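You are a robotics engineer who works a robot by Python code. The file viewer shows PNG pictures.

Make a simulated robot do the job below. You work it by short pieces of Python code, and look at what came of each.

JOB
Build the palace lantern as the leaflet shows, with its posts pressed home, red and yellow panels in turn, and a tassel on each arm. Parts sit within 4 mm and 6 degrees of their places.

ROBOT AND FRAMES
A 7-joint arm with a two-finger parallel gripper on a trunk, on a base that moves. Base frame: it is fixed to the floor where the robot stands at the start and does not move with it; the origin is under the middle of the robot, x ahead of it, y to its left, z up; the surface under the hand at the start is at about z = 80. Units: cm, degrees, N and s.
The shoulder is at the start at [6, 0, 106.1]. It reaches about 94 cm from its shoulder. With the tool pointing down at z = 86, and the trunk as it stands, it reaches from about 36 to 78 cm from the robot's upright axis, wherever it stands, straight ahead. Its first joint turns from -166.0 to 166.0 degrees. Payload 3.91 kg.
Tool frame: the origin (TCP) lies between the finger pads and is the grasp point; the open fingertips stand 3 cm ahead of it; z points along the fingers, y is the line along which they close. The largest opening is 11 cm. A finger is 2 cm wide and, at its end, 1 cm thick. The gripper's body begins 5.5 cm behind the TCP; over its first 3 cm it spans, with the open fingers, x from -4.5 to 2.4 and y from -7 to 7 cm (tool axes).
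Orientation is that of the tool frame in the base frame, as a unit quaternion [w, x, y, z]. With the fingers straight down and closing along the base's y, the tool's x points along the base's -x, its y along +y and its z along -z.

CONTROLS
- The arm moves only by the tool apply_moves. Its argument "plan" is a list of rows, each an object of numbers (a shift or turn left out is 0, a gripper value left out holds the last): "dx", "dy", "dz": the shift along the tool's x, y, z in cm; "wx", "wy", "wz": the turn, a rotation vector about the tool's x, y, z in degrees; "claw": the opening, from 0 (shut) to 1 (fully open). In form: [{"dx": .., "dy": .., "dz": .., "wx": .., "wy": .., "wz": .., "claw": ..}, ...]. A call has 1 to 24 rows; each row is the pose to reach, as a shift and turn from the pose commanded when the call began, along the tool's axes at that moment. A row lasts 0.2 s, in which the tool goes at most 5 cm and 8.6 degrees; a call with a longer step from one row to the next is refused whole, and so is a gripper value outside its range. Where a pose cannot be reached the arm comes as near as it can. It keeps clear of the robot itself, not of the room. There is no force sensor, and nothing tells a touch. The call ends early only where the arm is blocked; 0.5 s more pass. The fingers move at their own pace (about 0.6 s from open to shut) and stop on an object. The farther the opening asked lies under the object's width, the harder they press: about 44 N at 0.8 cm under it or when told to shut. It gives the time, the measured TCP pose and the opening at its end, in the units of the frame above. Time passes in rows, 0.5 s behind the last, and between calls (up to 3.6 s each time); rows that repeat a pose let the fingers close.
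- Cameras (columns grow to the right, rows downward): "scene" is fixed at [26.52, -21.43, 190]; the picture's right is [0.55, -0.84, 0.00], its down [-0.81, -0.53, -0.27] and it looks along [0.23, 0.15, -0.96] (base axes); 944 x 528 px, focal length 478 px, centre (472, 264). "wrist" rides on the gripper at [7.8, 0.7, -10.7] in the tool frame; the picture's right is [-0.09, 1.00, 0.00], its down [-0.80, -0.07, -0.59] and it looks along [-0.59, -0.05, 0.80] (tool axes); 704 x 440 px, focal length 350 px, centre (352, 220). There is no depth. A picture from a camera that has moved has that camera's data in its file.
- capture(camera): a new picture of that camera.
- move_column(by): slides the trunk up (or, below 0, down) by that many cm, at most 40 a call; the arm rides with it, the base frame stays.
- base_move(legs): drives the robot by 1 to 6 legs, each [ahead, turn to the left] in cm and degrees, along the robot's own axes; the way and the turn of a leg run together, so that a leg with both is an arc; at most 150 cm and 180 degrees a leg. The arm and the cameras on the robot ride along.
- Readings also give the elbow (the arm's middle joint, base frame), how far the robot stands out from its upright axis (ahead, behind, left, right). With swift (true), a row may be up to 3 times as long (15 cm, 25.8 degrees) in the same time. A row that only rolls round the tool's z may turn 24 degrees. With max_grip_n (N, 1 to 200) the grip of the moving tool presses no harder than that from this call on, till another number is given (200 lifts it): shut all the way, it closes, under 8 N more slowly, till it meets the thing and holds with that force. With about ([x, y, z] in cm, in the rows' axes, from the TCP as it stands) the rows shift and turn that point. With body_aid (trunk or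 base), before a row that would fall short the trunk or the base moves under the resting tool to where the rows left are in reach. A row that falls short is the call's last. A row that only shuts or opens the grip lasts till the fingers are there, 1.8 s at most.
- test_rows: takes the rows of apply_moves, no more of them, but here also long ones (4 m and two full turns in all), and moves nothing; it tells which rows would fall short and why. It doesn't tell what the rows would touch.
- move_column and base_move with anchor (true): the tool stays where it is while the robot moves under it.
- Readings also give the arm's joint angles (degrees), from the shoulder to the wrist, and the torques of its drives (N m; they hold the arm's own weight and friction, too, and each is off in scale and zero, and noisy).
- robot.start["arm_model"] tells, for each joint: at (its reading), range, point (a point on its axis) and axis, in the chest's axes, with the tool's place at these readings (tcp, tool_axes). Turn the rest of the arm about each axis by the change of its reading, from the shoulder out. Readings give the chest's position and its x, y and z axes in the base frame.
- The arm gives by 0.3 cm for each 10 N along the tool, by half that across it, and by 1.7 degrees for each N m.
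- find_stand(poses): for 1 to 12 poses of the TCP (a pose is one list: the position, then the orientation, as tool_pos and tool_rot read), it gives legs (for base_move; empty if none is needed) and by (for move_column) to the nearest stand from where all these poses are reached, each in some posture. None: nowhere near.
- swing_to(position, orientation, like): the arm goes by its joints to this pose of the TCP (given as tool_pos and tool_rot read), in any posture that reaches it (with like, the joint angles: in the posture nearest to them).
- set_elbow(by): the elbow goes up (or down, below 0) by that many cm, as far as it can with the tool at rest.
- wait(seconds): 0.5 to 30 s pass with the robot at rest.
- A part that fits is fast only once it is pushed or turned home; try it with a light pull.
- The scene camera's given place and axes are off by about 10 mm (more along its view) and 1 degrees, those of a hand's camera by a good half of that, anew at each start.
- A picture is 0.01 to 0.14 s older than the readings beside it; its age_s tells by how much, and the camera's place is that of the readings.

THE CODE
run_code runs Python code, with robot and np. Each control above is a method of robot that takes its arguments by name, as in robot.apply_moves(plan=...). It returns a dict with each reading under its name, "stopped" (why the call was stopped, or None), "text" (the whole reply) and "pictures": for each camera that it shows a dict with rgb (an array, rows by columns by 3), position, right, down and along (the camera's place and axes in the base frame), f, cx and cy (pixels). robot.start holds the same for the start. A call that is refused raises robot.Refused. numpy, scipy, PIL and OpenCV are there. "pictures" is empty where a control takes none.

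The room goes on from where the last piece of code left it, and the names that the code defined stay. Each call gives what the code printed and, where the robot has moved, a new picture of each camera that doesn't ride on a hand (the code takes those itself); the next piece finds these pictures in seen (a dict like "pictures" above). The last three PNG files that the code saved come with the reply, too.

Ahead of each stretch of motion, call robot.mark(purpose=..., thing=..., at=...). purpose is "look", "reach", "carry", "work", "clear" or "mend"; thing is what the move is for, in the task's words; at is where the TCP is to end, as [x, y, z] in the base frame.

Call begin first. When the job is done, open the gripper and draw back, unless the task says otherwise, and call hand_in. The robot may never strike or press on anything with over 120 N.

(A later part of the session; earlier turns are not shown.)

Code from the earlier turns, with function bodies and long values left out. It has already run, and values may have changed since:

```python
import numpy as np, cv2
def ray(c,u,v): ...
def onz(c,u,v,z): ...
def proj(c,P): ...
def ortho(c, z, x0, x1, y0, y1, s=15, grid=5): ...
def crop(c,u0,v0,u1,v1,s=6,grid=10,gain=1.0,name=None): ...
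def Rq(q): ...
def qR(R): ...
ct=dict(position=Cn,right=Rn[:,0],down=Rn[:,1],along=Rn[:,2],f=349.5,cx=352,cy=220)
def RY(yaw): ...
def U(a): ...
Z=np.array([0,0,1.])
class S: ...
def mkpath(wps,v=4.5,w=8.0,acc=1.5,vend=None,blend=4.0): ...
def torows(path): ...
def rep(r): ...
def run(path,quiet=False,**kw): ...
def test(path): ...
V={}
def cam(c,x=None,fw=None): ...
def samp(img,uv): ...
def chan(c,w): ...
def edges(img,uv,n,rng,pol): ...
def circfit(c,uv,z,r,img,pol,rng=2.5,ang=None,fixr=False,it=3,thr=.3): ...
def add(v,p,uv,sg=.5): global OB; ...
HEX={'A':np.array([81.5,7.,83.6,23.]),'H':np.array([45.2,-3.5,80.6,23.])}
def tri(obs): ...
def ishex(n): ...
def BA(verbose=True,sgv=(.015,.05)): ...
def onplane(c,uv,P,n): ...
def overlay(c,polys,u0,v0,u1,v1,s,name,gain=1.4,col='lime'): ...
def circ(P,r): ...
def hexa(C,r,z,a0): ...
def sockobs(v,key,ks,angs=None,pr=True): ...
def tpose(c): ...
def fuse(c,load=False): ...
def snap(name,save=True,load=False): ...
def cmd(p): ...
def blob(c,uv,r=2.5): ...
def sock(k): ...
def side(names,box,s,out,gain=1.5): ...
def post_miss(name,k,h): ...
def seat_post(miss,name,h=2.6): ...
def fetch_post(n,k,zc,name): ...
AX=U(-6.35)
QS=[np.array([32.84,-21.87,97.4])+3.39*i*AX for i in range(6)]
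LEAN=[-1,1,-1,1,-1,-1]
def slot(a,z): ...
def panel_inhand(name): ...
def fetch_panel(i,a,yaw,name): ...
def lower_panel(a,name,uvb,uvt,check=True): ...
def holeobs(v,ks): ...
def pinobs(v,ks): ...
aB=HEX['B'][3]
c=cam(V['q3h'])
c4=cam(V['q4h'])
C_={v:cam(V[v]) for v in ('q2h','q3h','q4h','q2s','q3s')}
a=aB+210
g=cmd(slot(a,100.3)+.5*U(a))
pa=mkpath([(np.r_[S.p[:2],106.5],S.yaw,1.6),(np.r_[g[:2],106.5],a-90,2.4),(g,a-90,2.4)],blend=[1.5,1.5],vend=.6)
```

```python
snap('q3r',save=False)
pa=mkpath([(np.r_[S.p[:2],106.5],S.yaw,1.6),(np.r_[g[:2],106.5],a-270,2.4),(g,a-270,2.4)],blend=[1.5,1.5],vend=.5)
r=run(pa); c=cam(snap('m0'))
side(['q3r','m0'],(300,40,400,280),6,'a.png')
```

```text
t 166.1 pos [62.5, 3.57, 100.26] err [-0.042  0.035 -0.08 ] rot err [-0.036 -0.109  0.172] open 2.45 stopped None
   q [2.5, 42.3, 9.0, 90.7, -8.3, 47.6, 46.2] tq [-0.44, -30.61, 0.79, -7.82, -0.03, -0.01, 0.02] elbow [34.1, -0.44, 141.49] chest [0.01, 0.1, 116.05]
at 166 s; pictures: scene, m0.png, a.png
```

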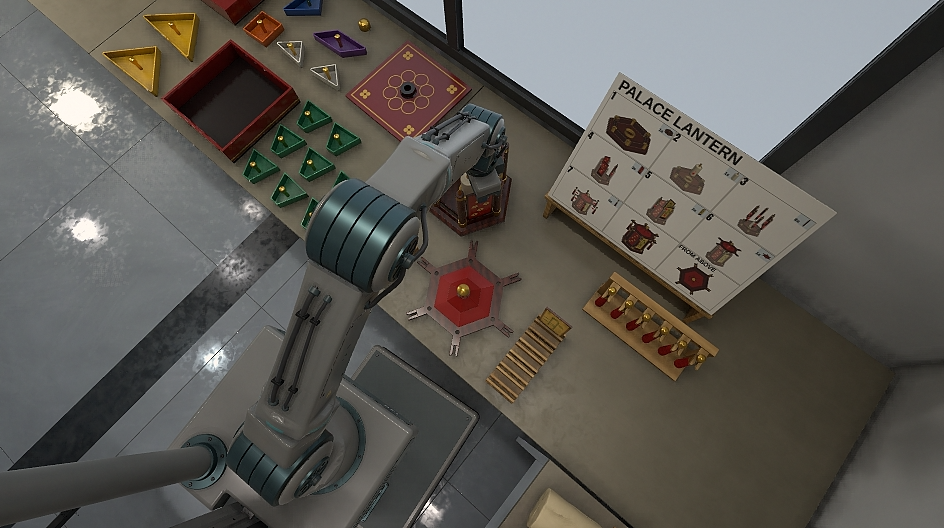

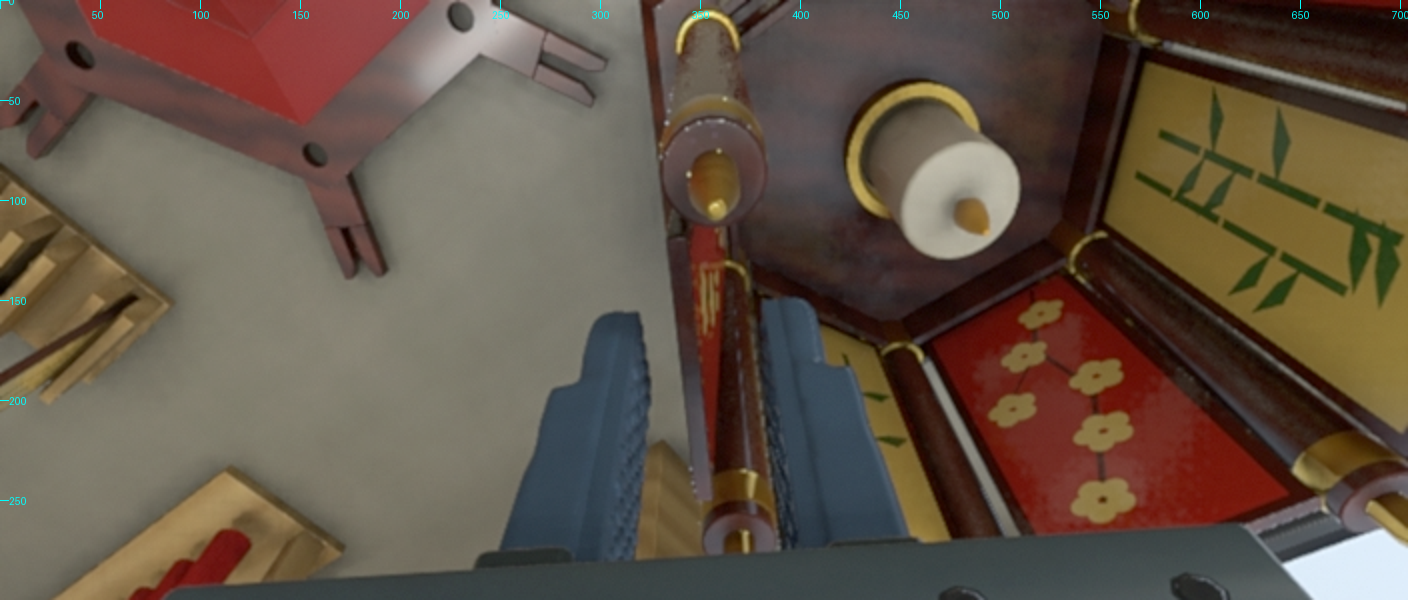

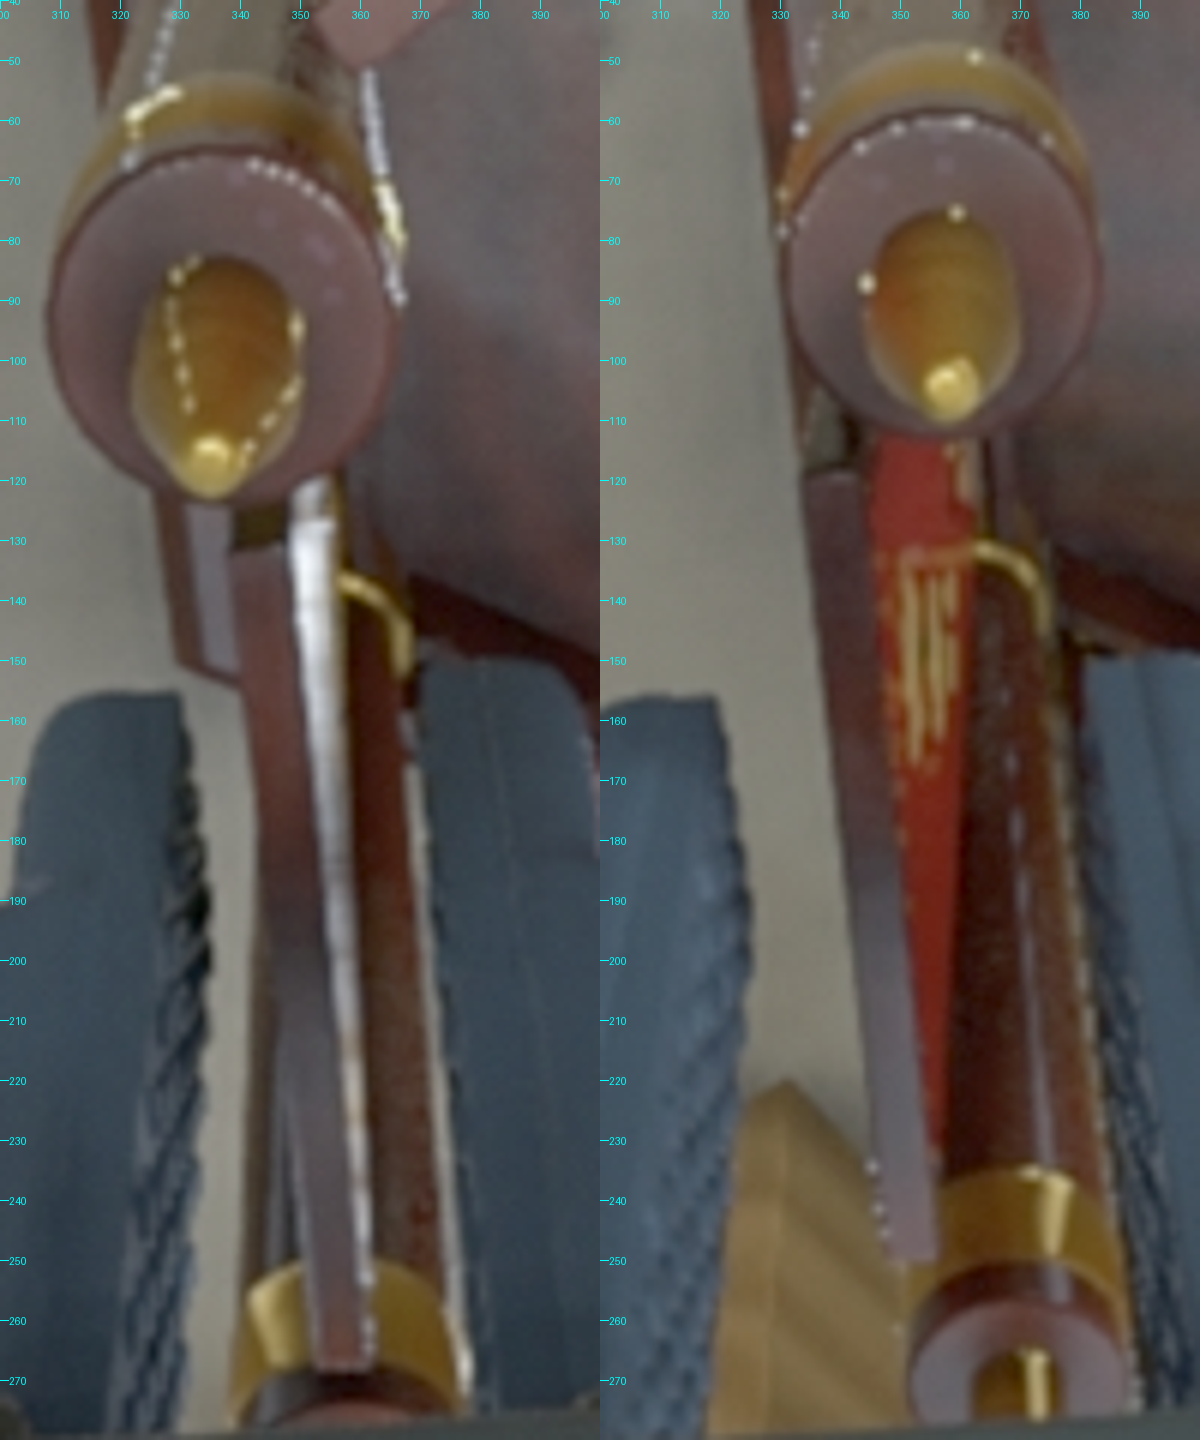

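```python
for uv in [(338.7,118.3),(352.3,249.7)]:
    d=onz(c,*uv,98.6)-slot(a,0); print('before: radial %.2f along %.2f'%(d@U(a),d@U(a+90)))
p0=S.p.copy(); p1=cmd(slot(a,100.3)-.08*U(a))
r=run([(p0+(p1-p0)*t,S.yaw,o/11) for t,o in [(.1,1.6),(.3,1.2),(.55,.85),(.8,.7),(1,.7),(1,.7)]])
r=run([(S.p,S.yaw,1.6/11)])
c=cam(snap('m1'))
side(['m0','m1'],(300,40,400,280),6,'a.png')
```

```text
before: radial 0.80 along -3.00
before: radial 0.81 along 3.27
t 167.7 pos [62.81, 3.97, 100.21] err [-0.078 -0.031 -0.13 ] rot err [-0.109  0.036  0.172] open 0.88 stopped None
   q [1.9, 42.9, 8.9, 89.7, -8.3, 48.0, 46.6] tq [-0.15, -31.35, 0.93, -8.17, -0.03, 0.02, -0.01] elbow [34.42, -0.53, 141.32] chest [0.02, 0.12, 116.04]
t 168.3 pos [62.82, 3.96, 100.2] err [-0.068 -0.041 -0.14 ] rot err [-0.109  0.036  0.172] open 1.57 stopped None
   q [1.9, 42.9, 8.9, 89.6, -8.3, 48.0, 46.6] tq [-0.44, -30.93, 0.86, -8.22, -0.03, 0.02, -0.02] elbow [34.42, -0.53, 141.32] chest [0.02, 0.11, 116.04]
at 168 s; pictures: scene, m1.png, a.png
```

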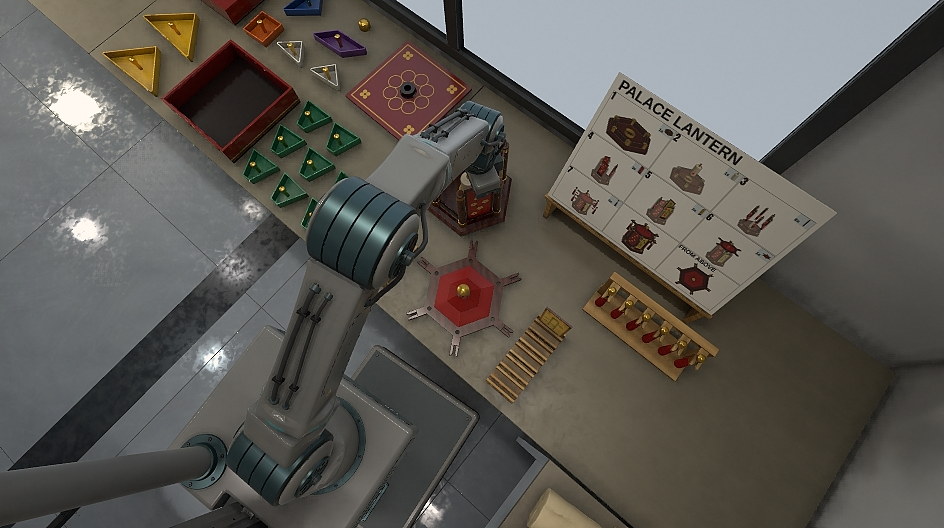

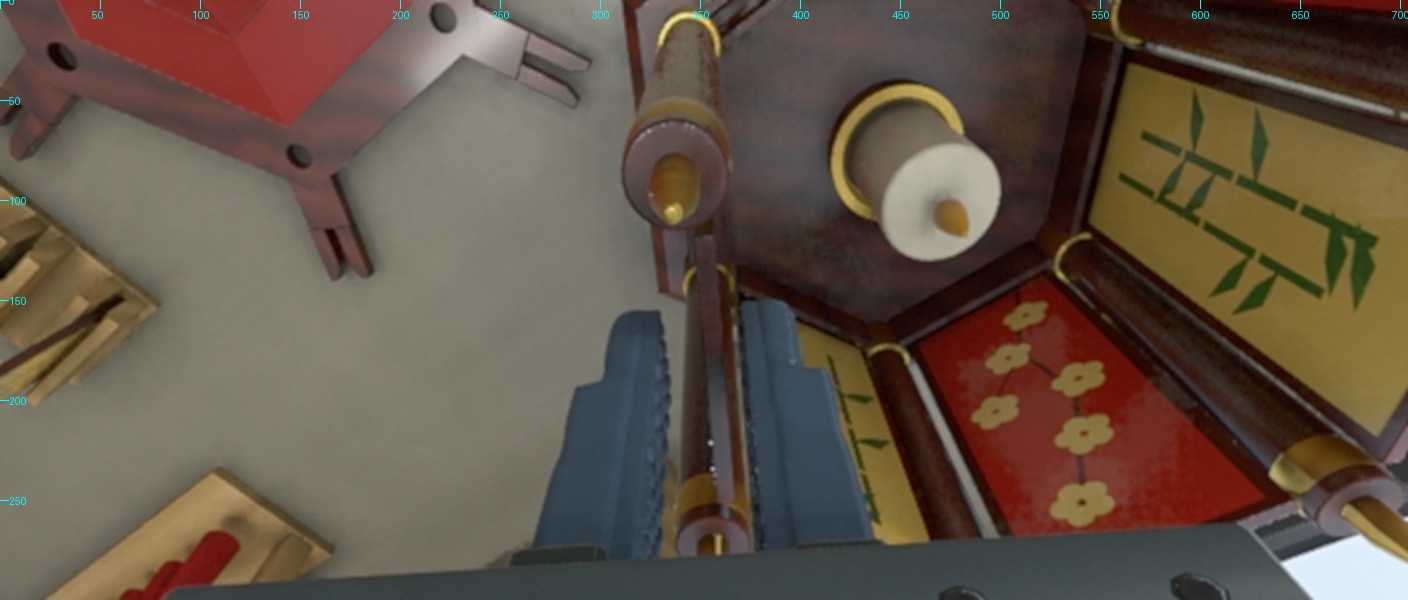

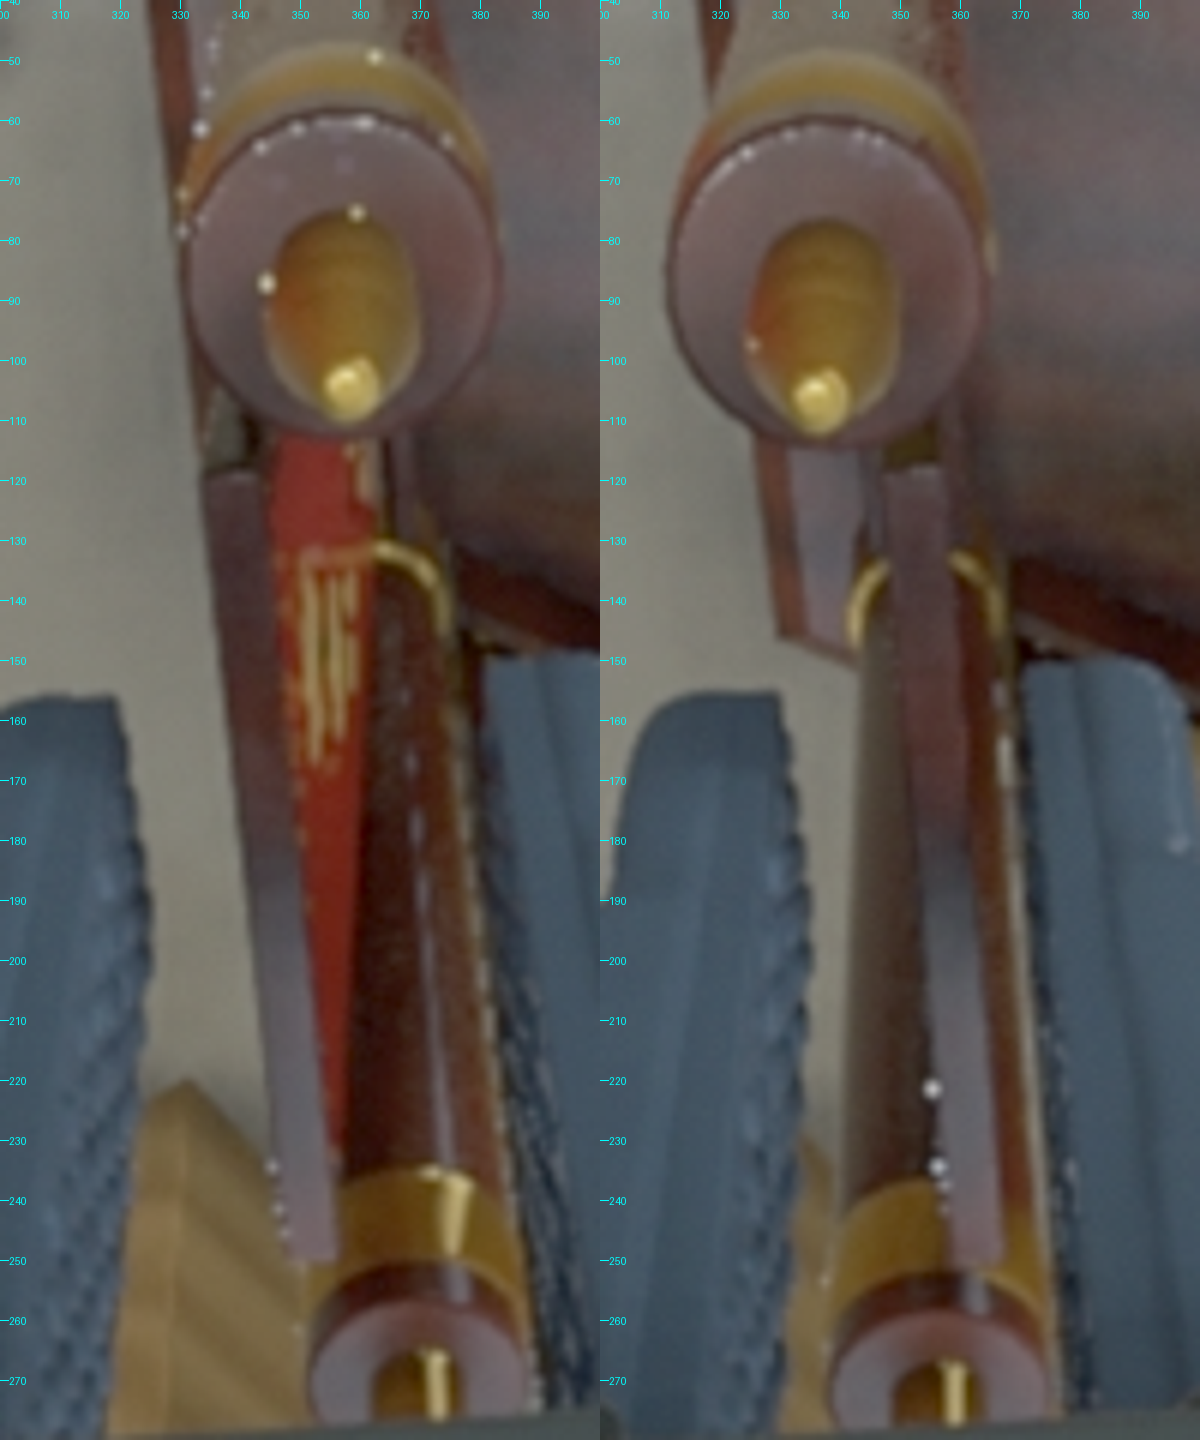

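```python
for uv in [(352.5,118),(362.7,250.5)]:
    d=onz(c,*uv,98.6)-slot(a,0); print('after: radial %.2f along %.2f'%(d@U(a),d@U(a+90)))
i=5; a=aB+150; yaw=a-270; name='q5'; ry=-96.35
robot.mark(purpose='reach',thing='yellow panel',at=QS[i].tolist())
g=cmd(QS[i]+.24*LEAN[i]*AX)
run(mkpath([(np.r_[S.p[:2],108],S.yaw,1.6),(np.r_[g[:2],107],ry,2.2),(g,ry,2.2)],blend=[2.5,3.5],vend=.45))
snap(name+'a',save=False)
r=run([(cmd(QS[i]),ry,0.0)]); assert .22<r['opening']<.5
snap(name+'g',save=False)
robot.mark(purpose='carry',thing='yellow panel',at=slot(a,99.1).tolist())
g=S.p.copy()
run(mkpath([(g+Z*22,ry),(cmd(slot(a,120.3)),yaw),(cmd(slot(a,117)),yaw)],blend=[10,2.5],vend=.45))
snap(name+'h')
side([name+'g',name+'h'],(305,0,405,200),7,'a.png')
```

```text
after: radial -0.28 along -2.99
after: radial -0.25 along 3.32
t 172.0 pos [49.35, -23.69, 97.41] err [-0.097  0.098 -0.03 ] rot err [0.085 0.076 0.188] open 2.17 stopped None
   q [24.1, 37.4, -6.1, 107.0, 6.6, 36.1, 62.0] tq [-0.1, -28.07, -0.32, -7.19, -0.01, -0.02, 0.0] elbow [29.41, -11.18, 143.96] chest [0.03, 0.1, 116.1]
t 172.9 pos [49.65, -23.73, 97.33] err [-0.036  0.085 -0.11 ] rot err [ 0.162 -0.009  0.188] open 0.35 stopped None
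   q [24.0, 37.6, -6.1, 106.5, 6.6, 36.3, 62.1] tq [-0.27, -27.59, -0.17, -7.09, 0.02, 0.06, -0.01] elbow [29.92, -11.03, 144.08] chest [0.02, 0.1, 116.1]
t 177.0 pos [59.97, 10.76, 116.94] err [ 0.063  0.066 -0.1  ] rot err [0.    0.    0.296] open 0.33 stopped None
   q [-9.6, 28.1, 2.5, 85.0, -1.2, 66.9, 108.5] tq [-0.19, -28.01, 0.18, -9.6, -0.01, 0.0, 0.0] elbow [26.86, 3.82, 147.46] chest [0.03, 0.11, 116.02]
at 177 s; pictures: scene, q5h.png, a.png
```

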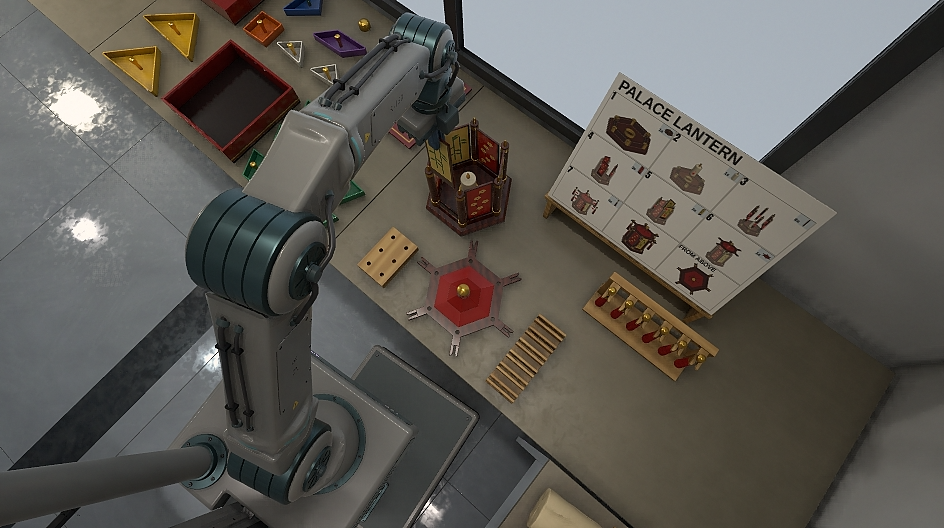

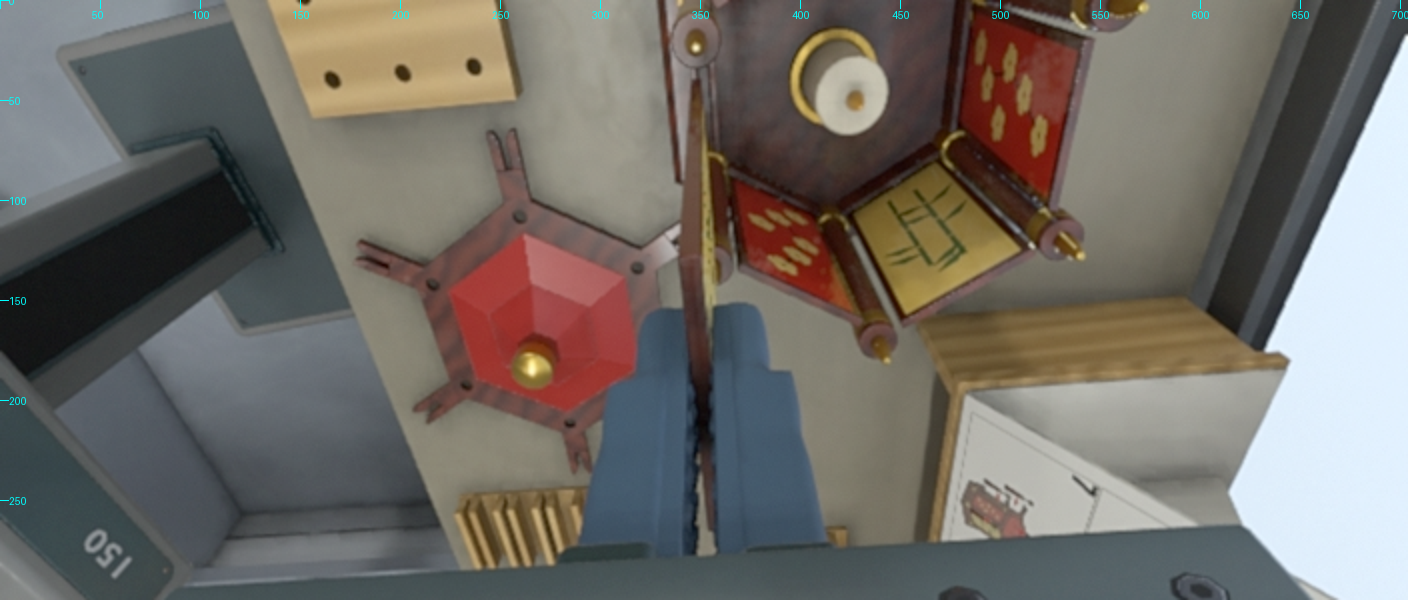

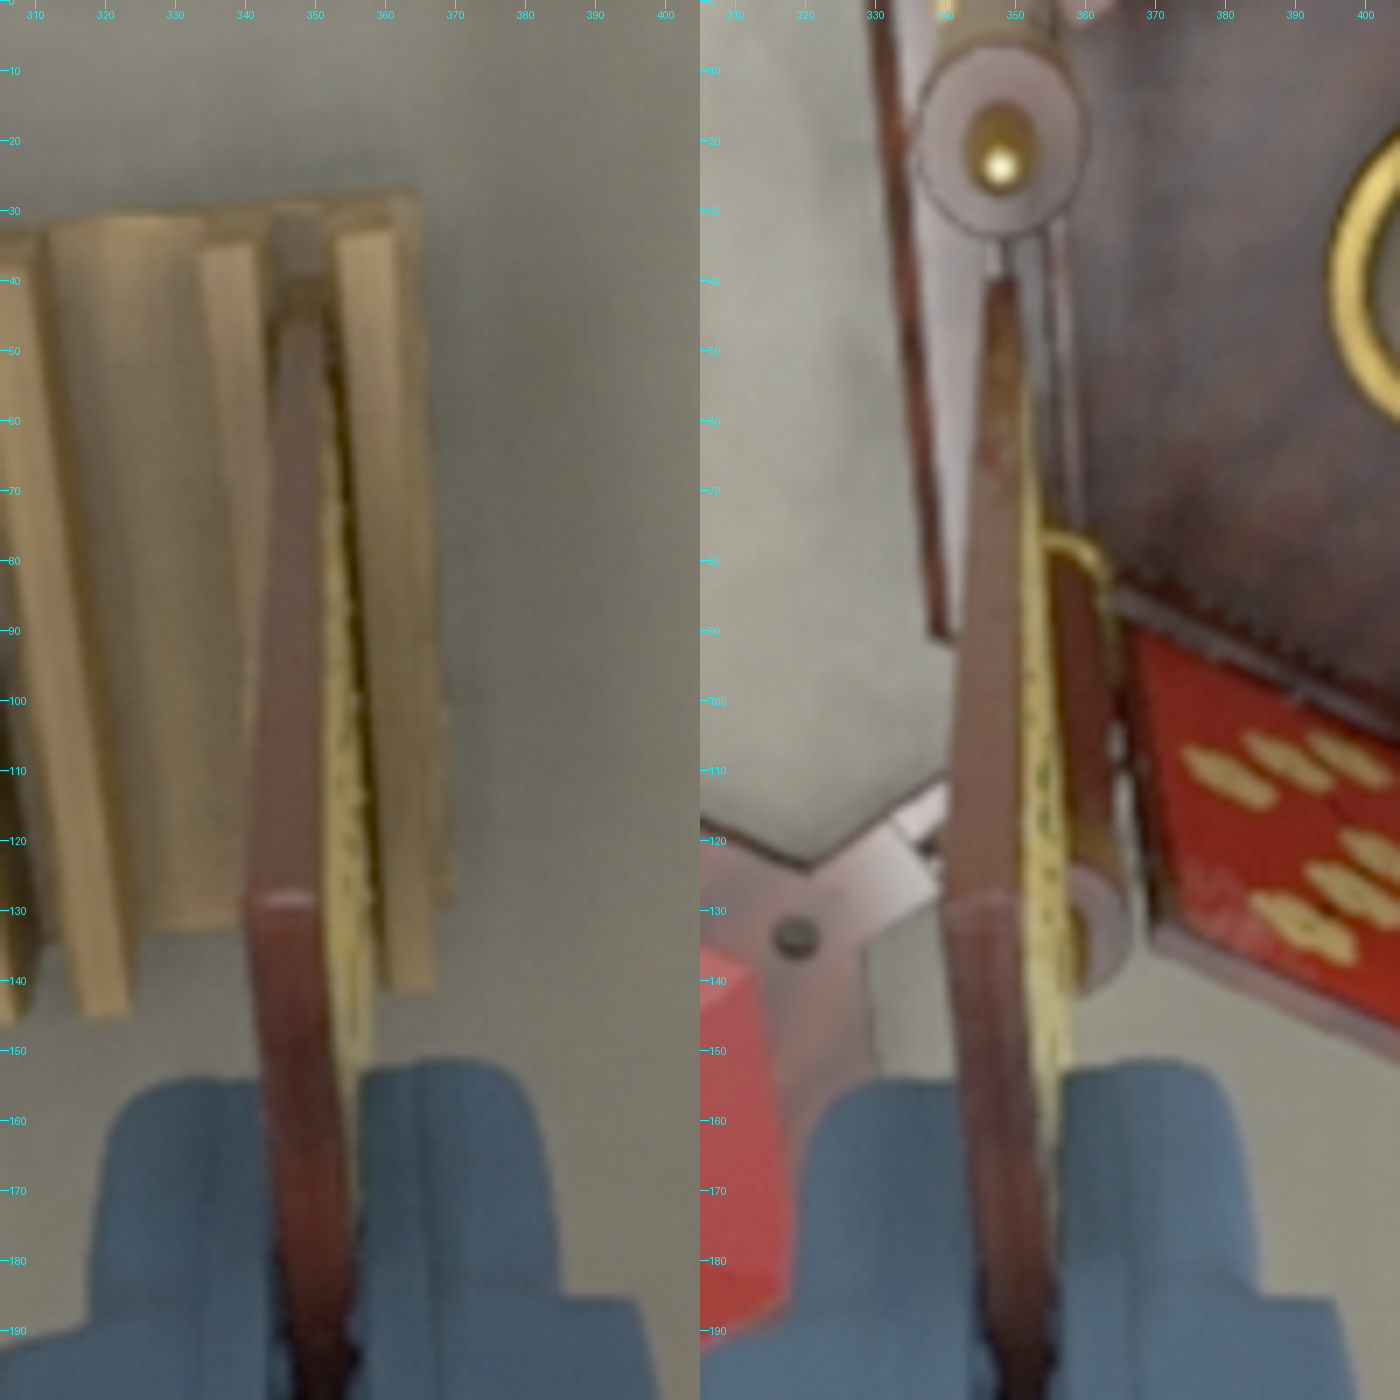

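```python
holeobs('q5h',[0,1,2,3,4]); holeobs('m0',[0,5]); pinobs('q5h',[2,4,5]); pinobs('q3h',[4,0,1]); pinobs('q2h',[0,2,3])
BA(True,(.05,.07)); ctl=cam(ct)
lower_panel(a,'q5',(348,39.4),(345.3,128.3))
assert abs(S.last['tool_pos'][2]-99.2)<.25
robot.mark(purpose='clear',thing='yellow panel',at=[float(S.p[0]),float(S.p[1]),104.])
run([(S.p+Z*.05,S.yaw,o/11) for o in (.75,.75,1.6)],quiet=True)
snap('q5r',save=False)
side(['q5s','q5r'],(300,40,400,280),6,'a.png')
crop(V['q4s'],400,60,680,280,5,10,1.3,'b.png')
```

```text
q5h 0 [318.78  134.066] [-0.008 -0.133] r 0.479 rms 0.008 ok 1.00
q5h 1 [259.897 108.438] [-0.002 -0.117] r 0.485 rms 0.008 ok 1.00
q5h 2 [216.475 142.406] [ 0.025 -0.124] r 0.471 rms 0.011 ok 1.00
q5h 3 [233.355 192.916] [-0.003 -0.111] r 0.434 rms 0.030 ok 1.00
q5h 4 [284.972 211.883] [-0.03  -0.145] r 0.426 rms 0.022 ok 0.97
m0 0 [230.404   8.647] [ 0.086 -0.062] r 0.484 rms 0.007 ok 1.00
m0 5 [157.597  77.553] [ 0.066 -0.022] r 0.485 rms 0.007 ok 1.00
q5h 2 [347.995  23.914] [ 0.023 -0.179]
q5h 4 [444.082 180.726] [ 0.082 -0.214]
q5h 5 [540.697 128.084] [ 0.055 -0.186]
q3h 4 [345.451  21.605] [ 0.033 -0.063]
q3h 0 [442.99  179.249] [0.109 0.022]
q3h 1 [539.54 125.1 ] [ 0.044 -0.015]
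q2h 0 [346.567  20.733] [-0.037 -0.008]
q2h 2 [441.77 179.8 ] [-0.15  0.18]
q2h 3 [539.507 124.675] [-0.021  0.007]
w [-0.086  0.168  0.27  -0.03   0.301 -0.221] [0.018 0.051 0.097 0.063 0.048 0.052]
s [-0.334 -0.215  1.125  1.021 -1.361 -0.34 ] [0.49  0.363 0.211 0.185 0.25  0.087]
fw,R,ft [-0.053  8.505  2.993  0.958  0.081] [0.605 0.011 0.079 0.012 0.019]
A [81.344  7.314 84.467 23.485] [0.04  0.045 0.11  0.094]
H [45.289 -3.491 80.903 23.866] [0.028 0.029 0.106 0.073]
B [67.22   9.89  84.453 23.444] [0.027 0.034 0.102 0.071]
rms 0.3191534857299692 ft rms 0.3458892946923792
ctop [ 33.893 -46.118  86.921] [0.052 0.051 0.135]
flame [ 33.881 -46.148  89.458] [0.059 0.06  0.133]
pin0 [ 75.023  13.218 100.962] [0.05  0.052 0.144]
pin1 [ 68.201  18.3   100.867] [0.046 0.187 0.292]
pin2 [ 60.43   14.924 100.93 ] [0.04  0.039 0.131]
pin3 [ 59.375   6.487 100.715] [0.107 0.056 0.222]
pin4 [ 66.281   1.429 100.833] [0.037 0.043 0.136]
pin5 [ 74.063   4.806 100.865] [0.061 0.051 0.154]
pr_fr [48.793 12.038 82.211] [0.046 0.047 0.126]
pr_nr [36.495 13.424 82.219] [0.052 0.073 0.167]
prb_nr [36.524 13.475 79.973] [0.072 0.197 0.296]
tip_fl [47.434 18.109 98.941] [0.093 0.402 0.623]
tip_fr [47.024 14.196 98.518] [0.051 0.096 0.173]
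tip_ml [43.336 18.867 98.487] [0.078 0.25  0.233]
tip_mr [42.844 14.633 98.545] [0.045 0.09  0.159]
tip_nl [39.155 19.253 98.613] [0.103 0.195 0.288]
tip_nr [38.669 15.105 98.514] [0.05  0.084 0.145]
cam in tool [  7.463   0.559 -10.563]
bottom [ 3.067  0.002 16.85 ] top [3.049 0.008 0.55 ]
t 179.3 pos [59.84, 10.69, 101.84] err [-0.059  0.039  0.04 ] rot err [0.    0.    0.296] open 0.33 stopped None
   q [-9.5, 38.7, 2.5, 94.3, -2.0, 47.0, 109.1] tq [-0.54, -30.05, 0.29, -8.58, 0.04, 0.01, 0.02] elbow [32.41, 4.5, 143.63] chest [0.03, 0.11, 116.05]
miss radial/along 0.08253871188150064 -0.04039768248586602
t 180.5 pos [59.85, 10.7, 99.29] err [-0.088  0.074  0.12 ] rot err [0.085 0.076 0.296] open 0.33 stopped None
   q [-9.6, 41.2, 2.2, 94.7, -1.9, 44.2, 108.9] tq [-0.92, -27.93, 0.49, -6.31, 0.1, -0.02, 0.07] elbow [33.49, 4.78, 142.34] chest [0.02, 0.1, 116.05]
at 182 s; pictures: scene, q5s.png, a.png, b.png
```

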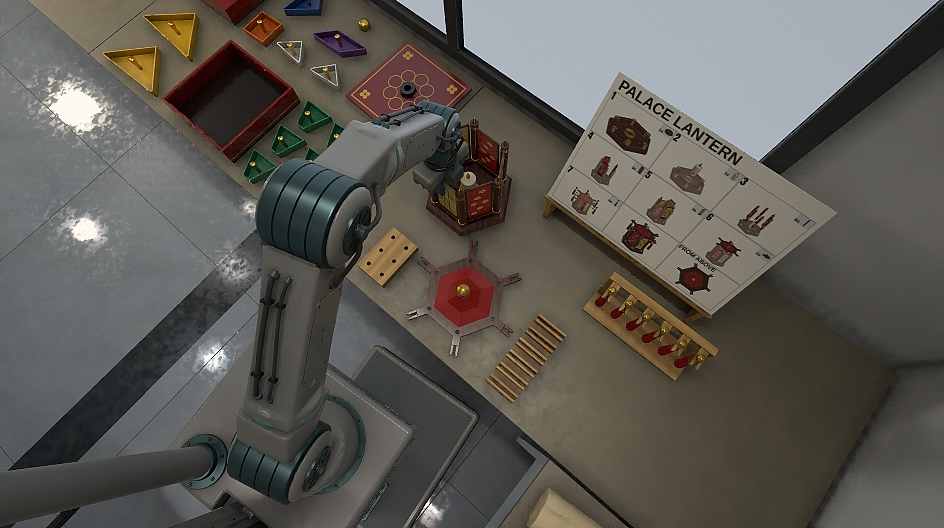

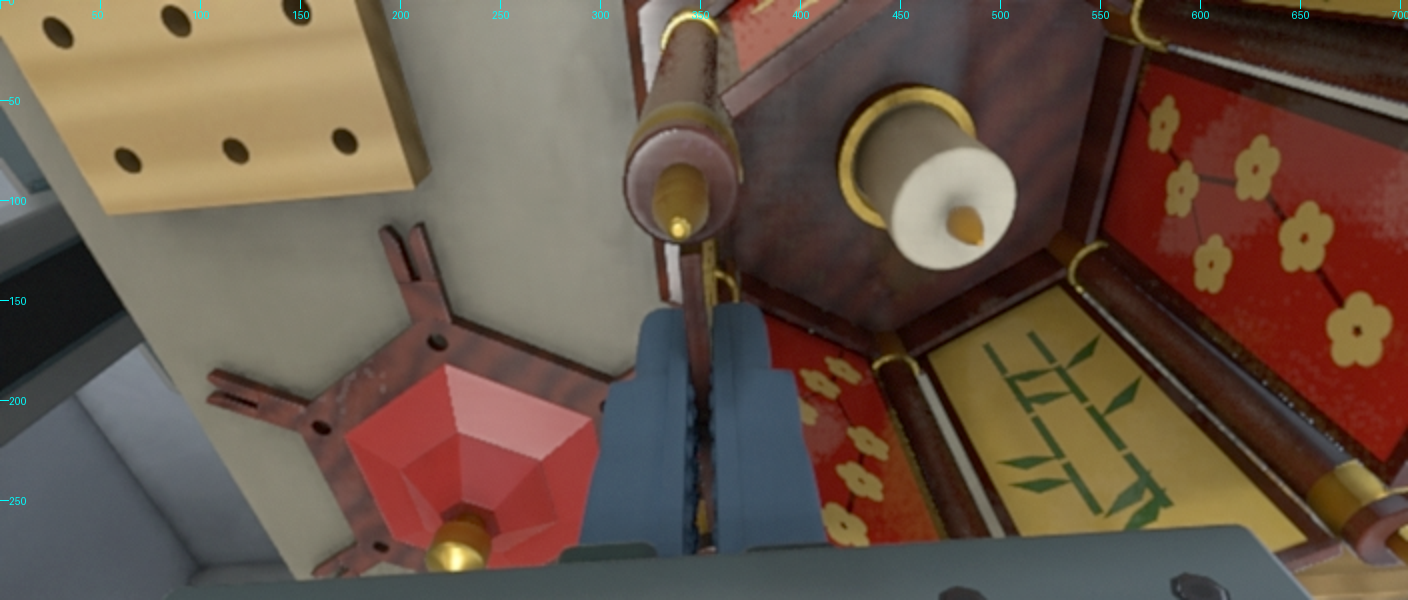

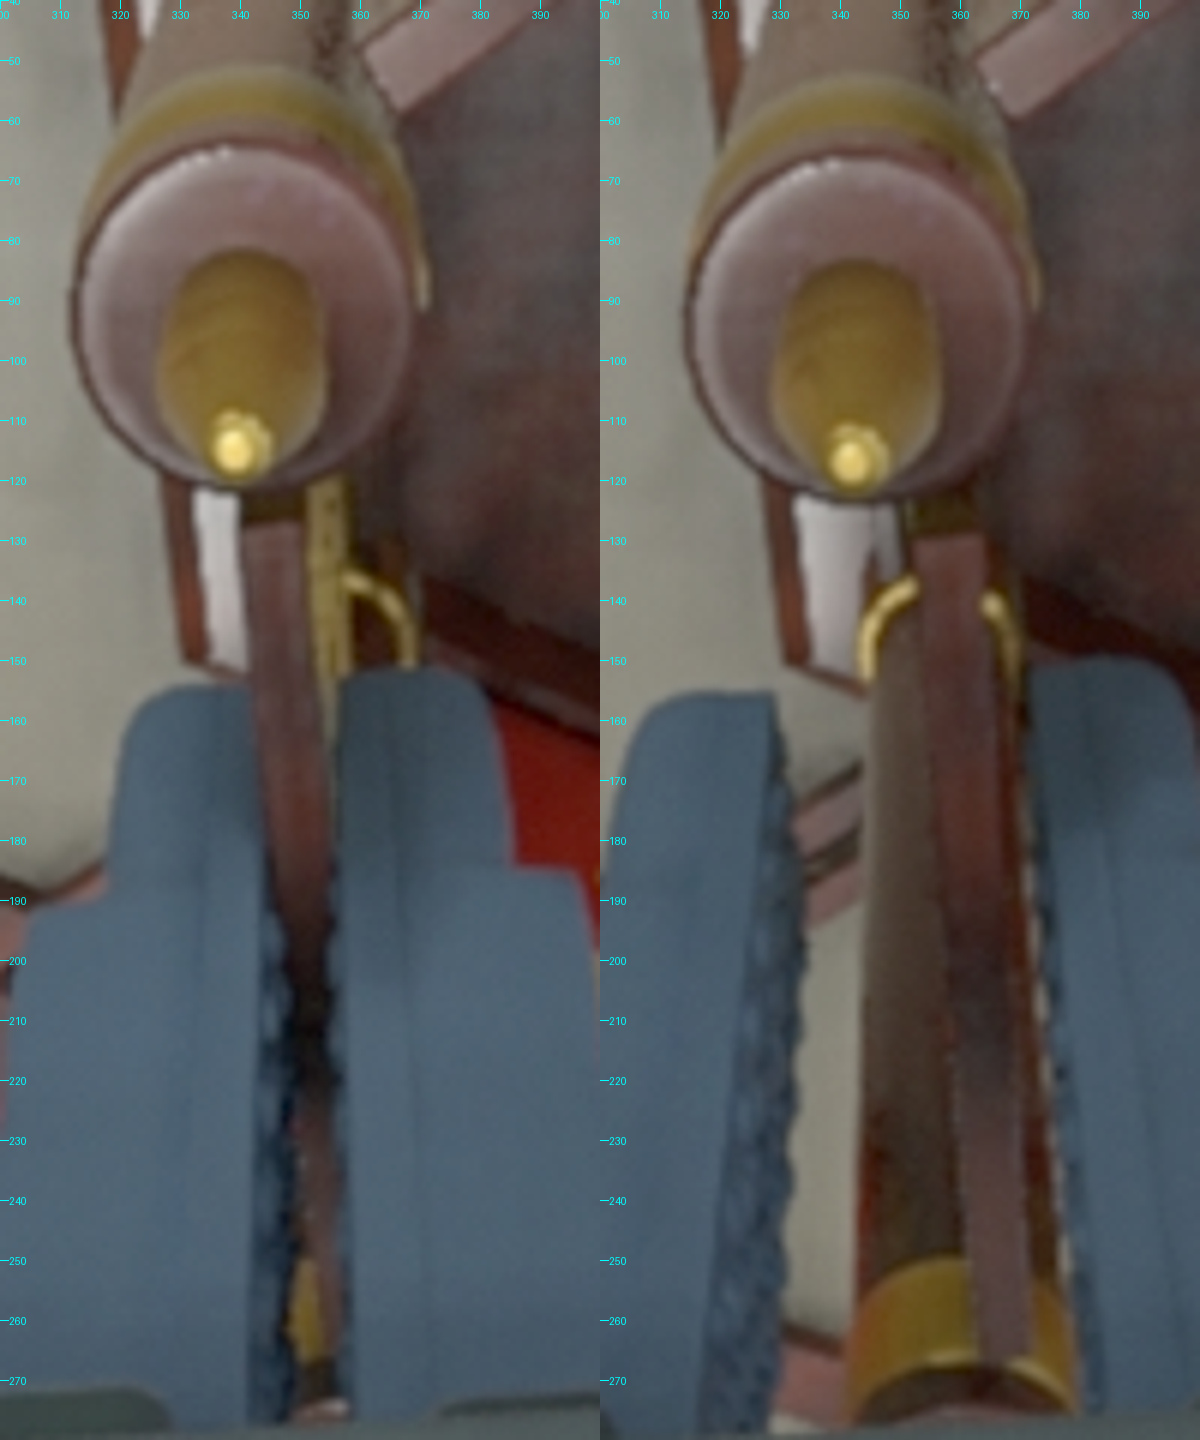

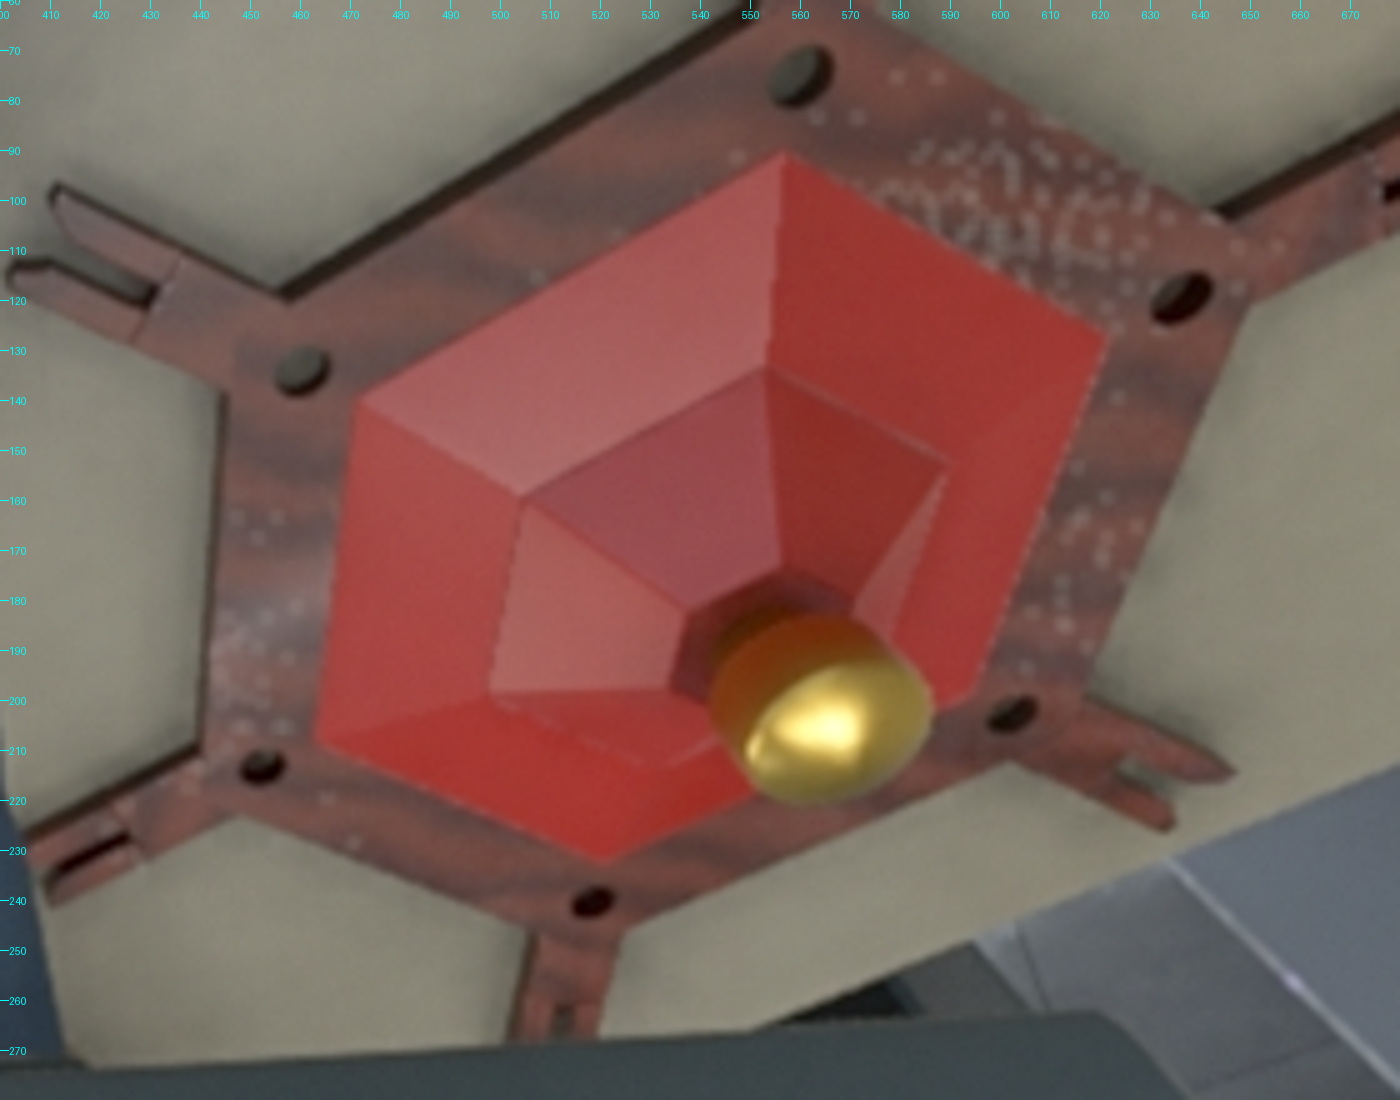

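```python
H=HEX['H'];Hc=np.r_[H[:2],0]
c=cam(V['q4s'])
def axis_h(c,uv,r,Cc):
    # point on the silhouette line nearest the camera: in the vertical plane through the camera and axis
    d=Cc[:2]-c['position'][:2]; d=np.r_[d/np.linalg.norm(d),0]
    return onplane(c,uv,Cc+r*d,d)
pol=[circ(Hc+Z*z,r) for z,r in [(85.2,1.2),(85.8,1.4),(87.3,1.4)]]+[hexa(H,1.9,84.8,H[3])]+[Hc+Z*88]
overlay(c,pol,515,155,610,235,14,'a.png')
overlay(cam(V['q5s']),pol,190,230,270,295,14,'b.png')
# fork: crease, slot end and tips
cs={v:cam(V[v]) for v in ('m0','w4','q4s','p4c')}
P=tri([(cs['m0'],(269.5,31.5)),(cs['q4s'],(431.5,119.5))]);print('slot end',P,(P-Hc)@U(H[3]),(P-Hc)@U(H[3]+90))
crop(V['m0'],130,0,320,150,7,10,1.4,'c.png')
```

```text
slot end [56.017  1.073 81.317] 11.656947075244416 -0.1669732444329398
at 182 s; pictures: a.png, b.png, c.png
```

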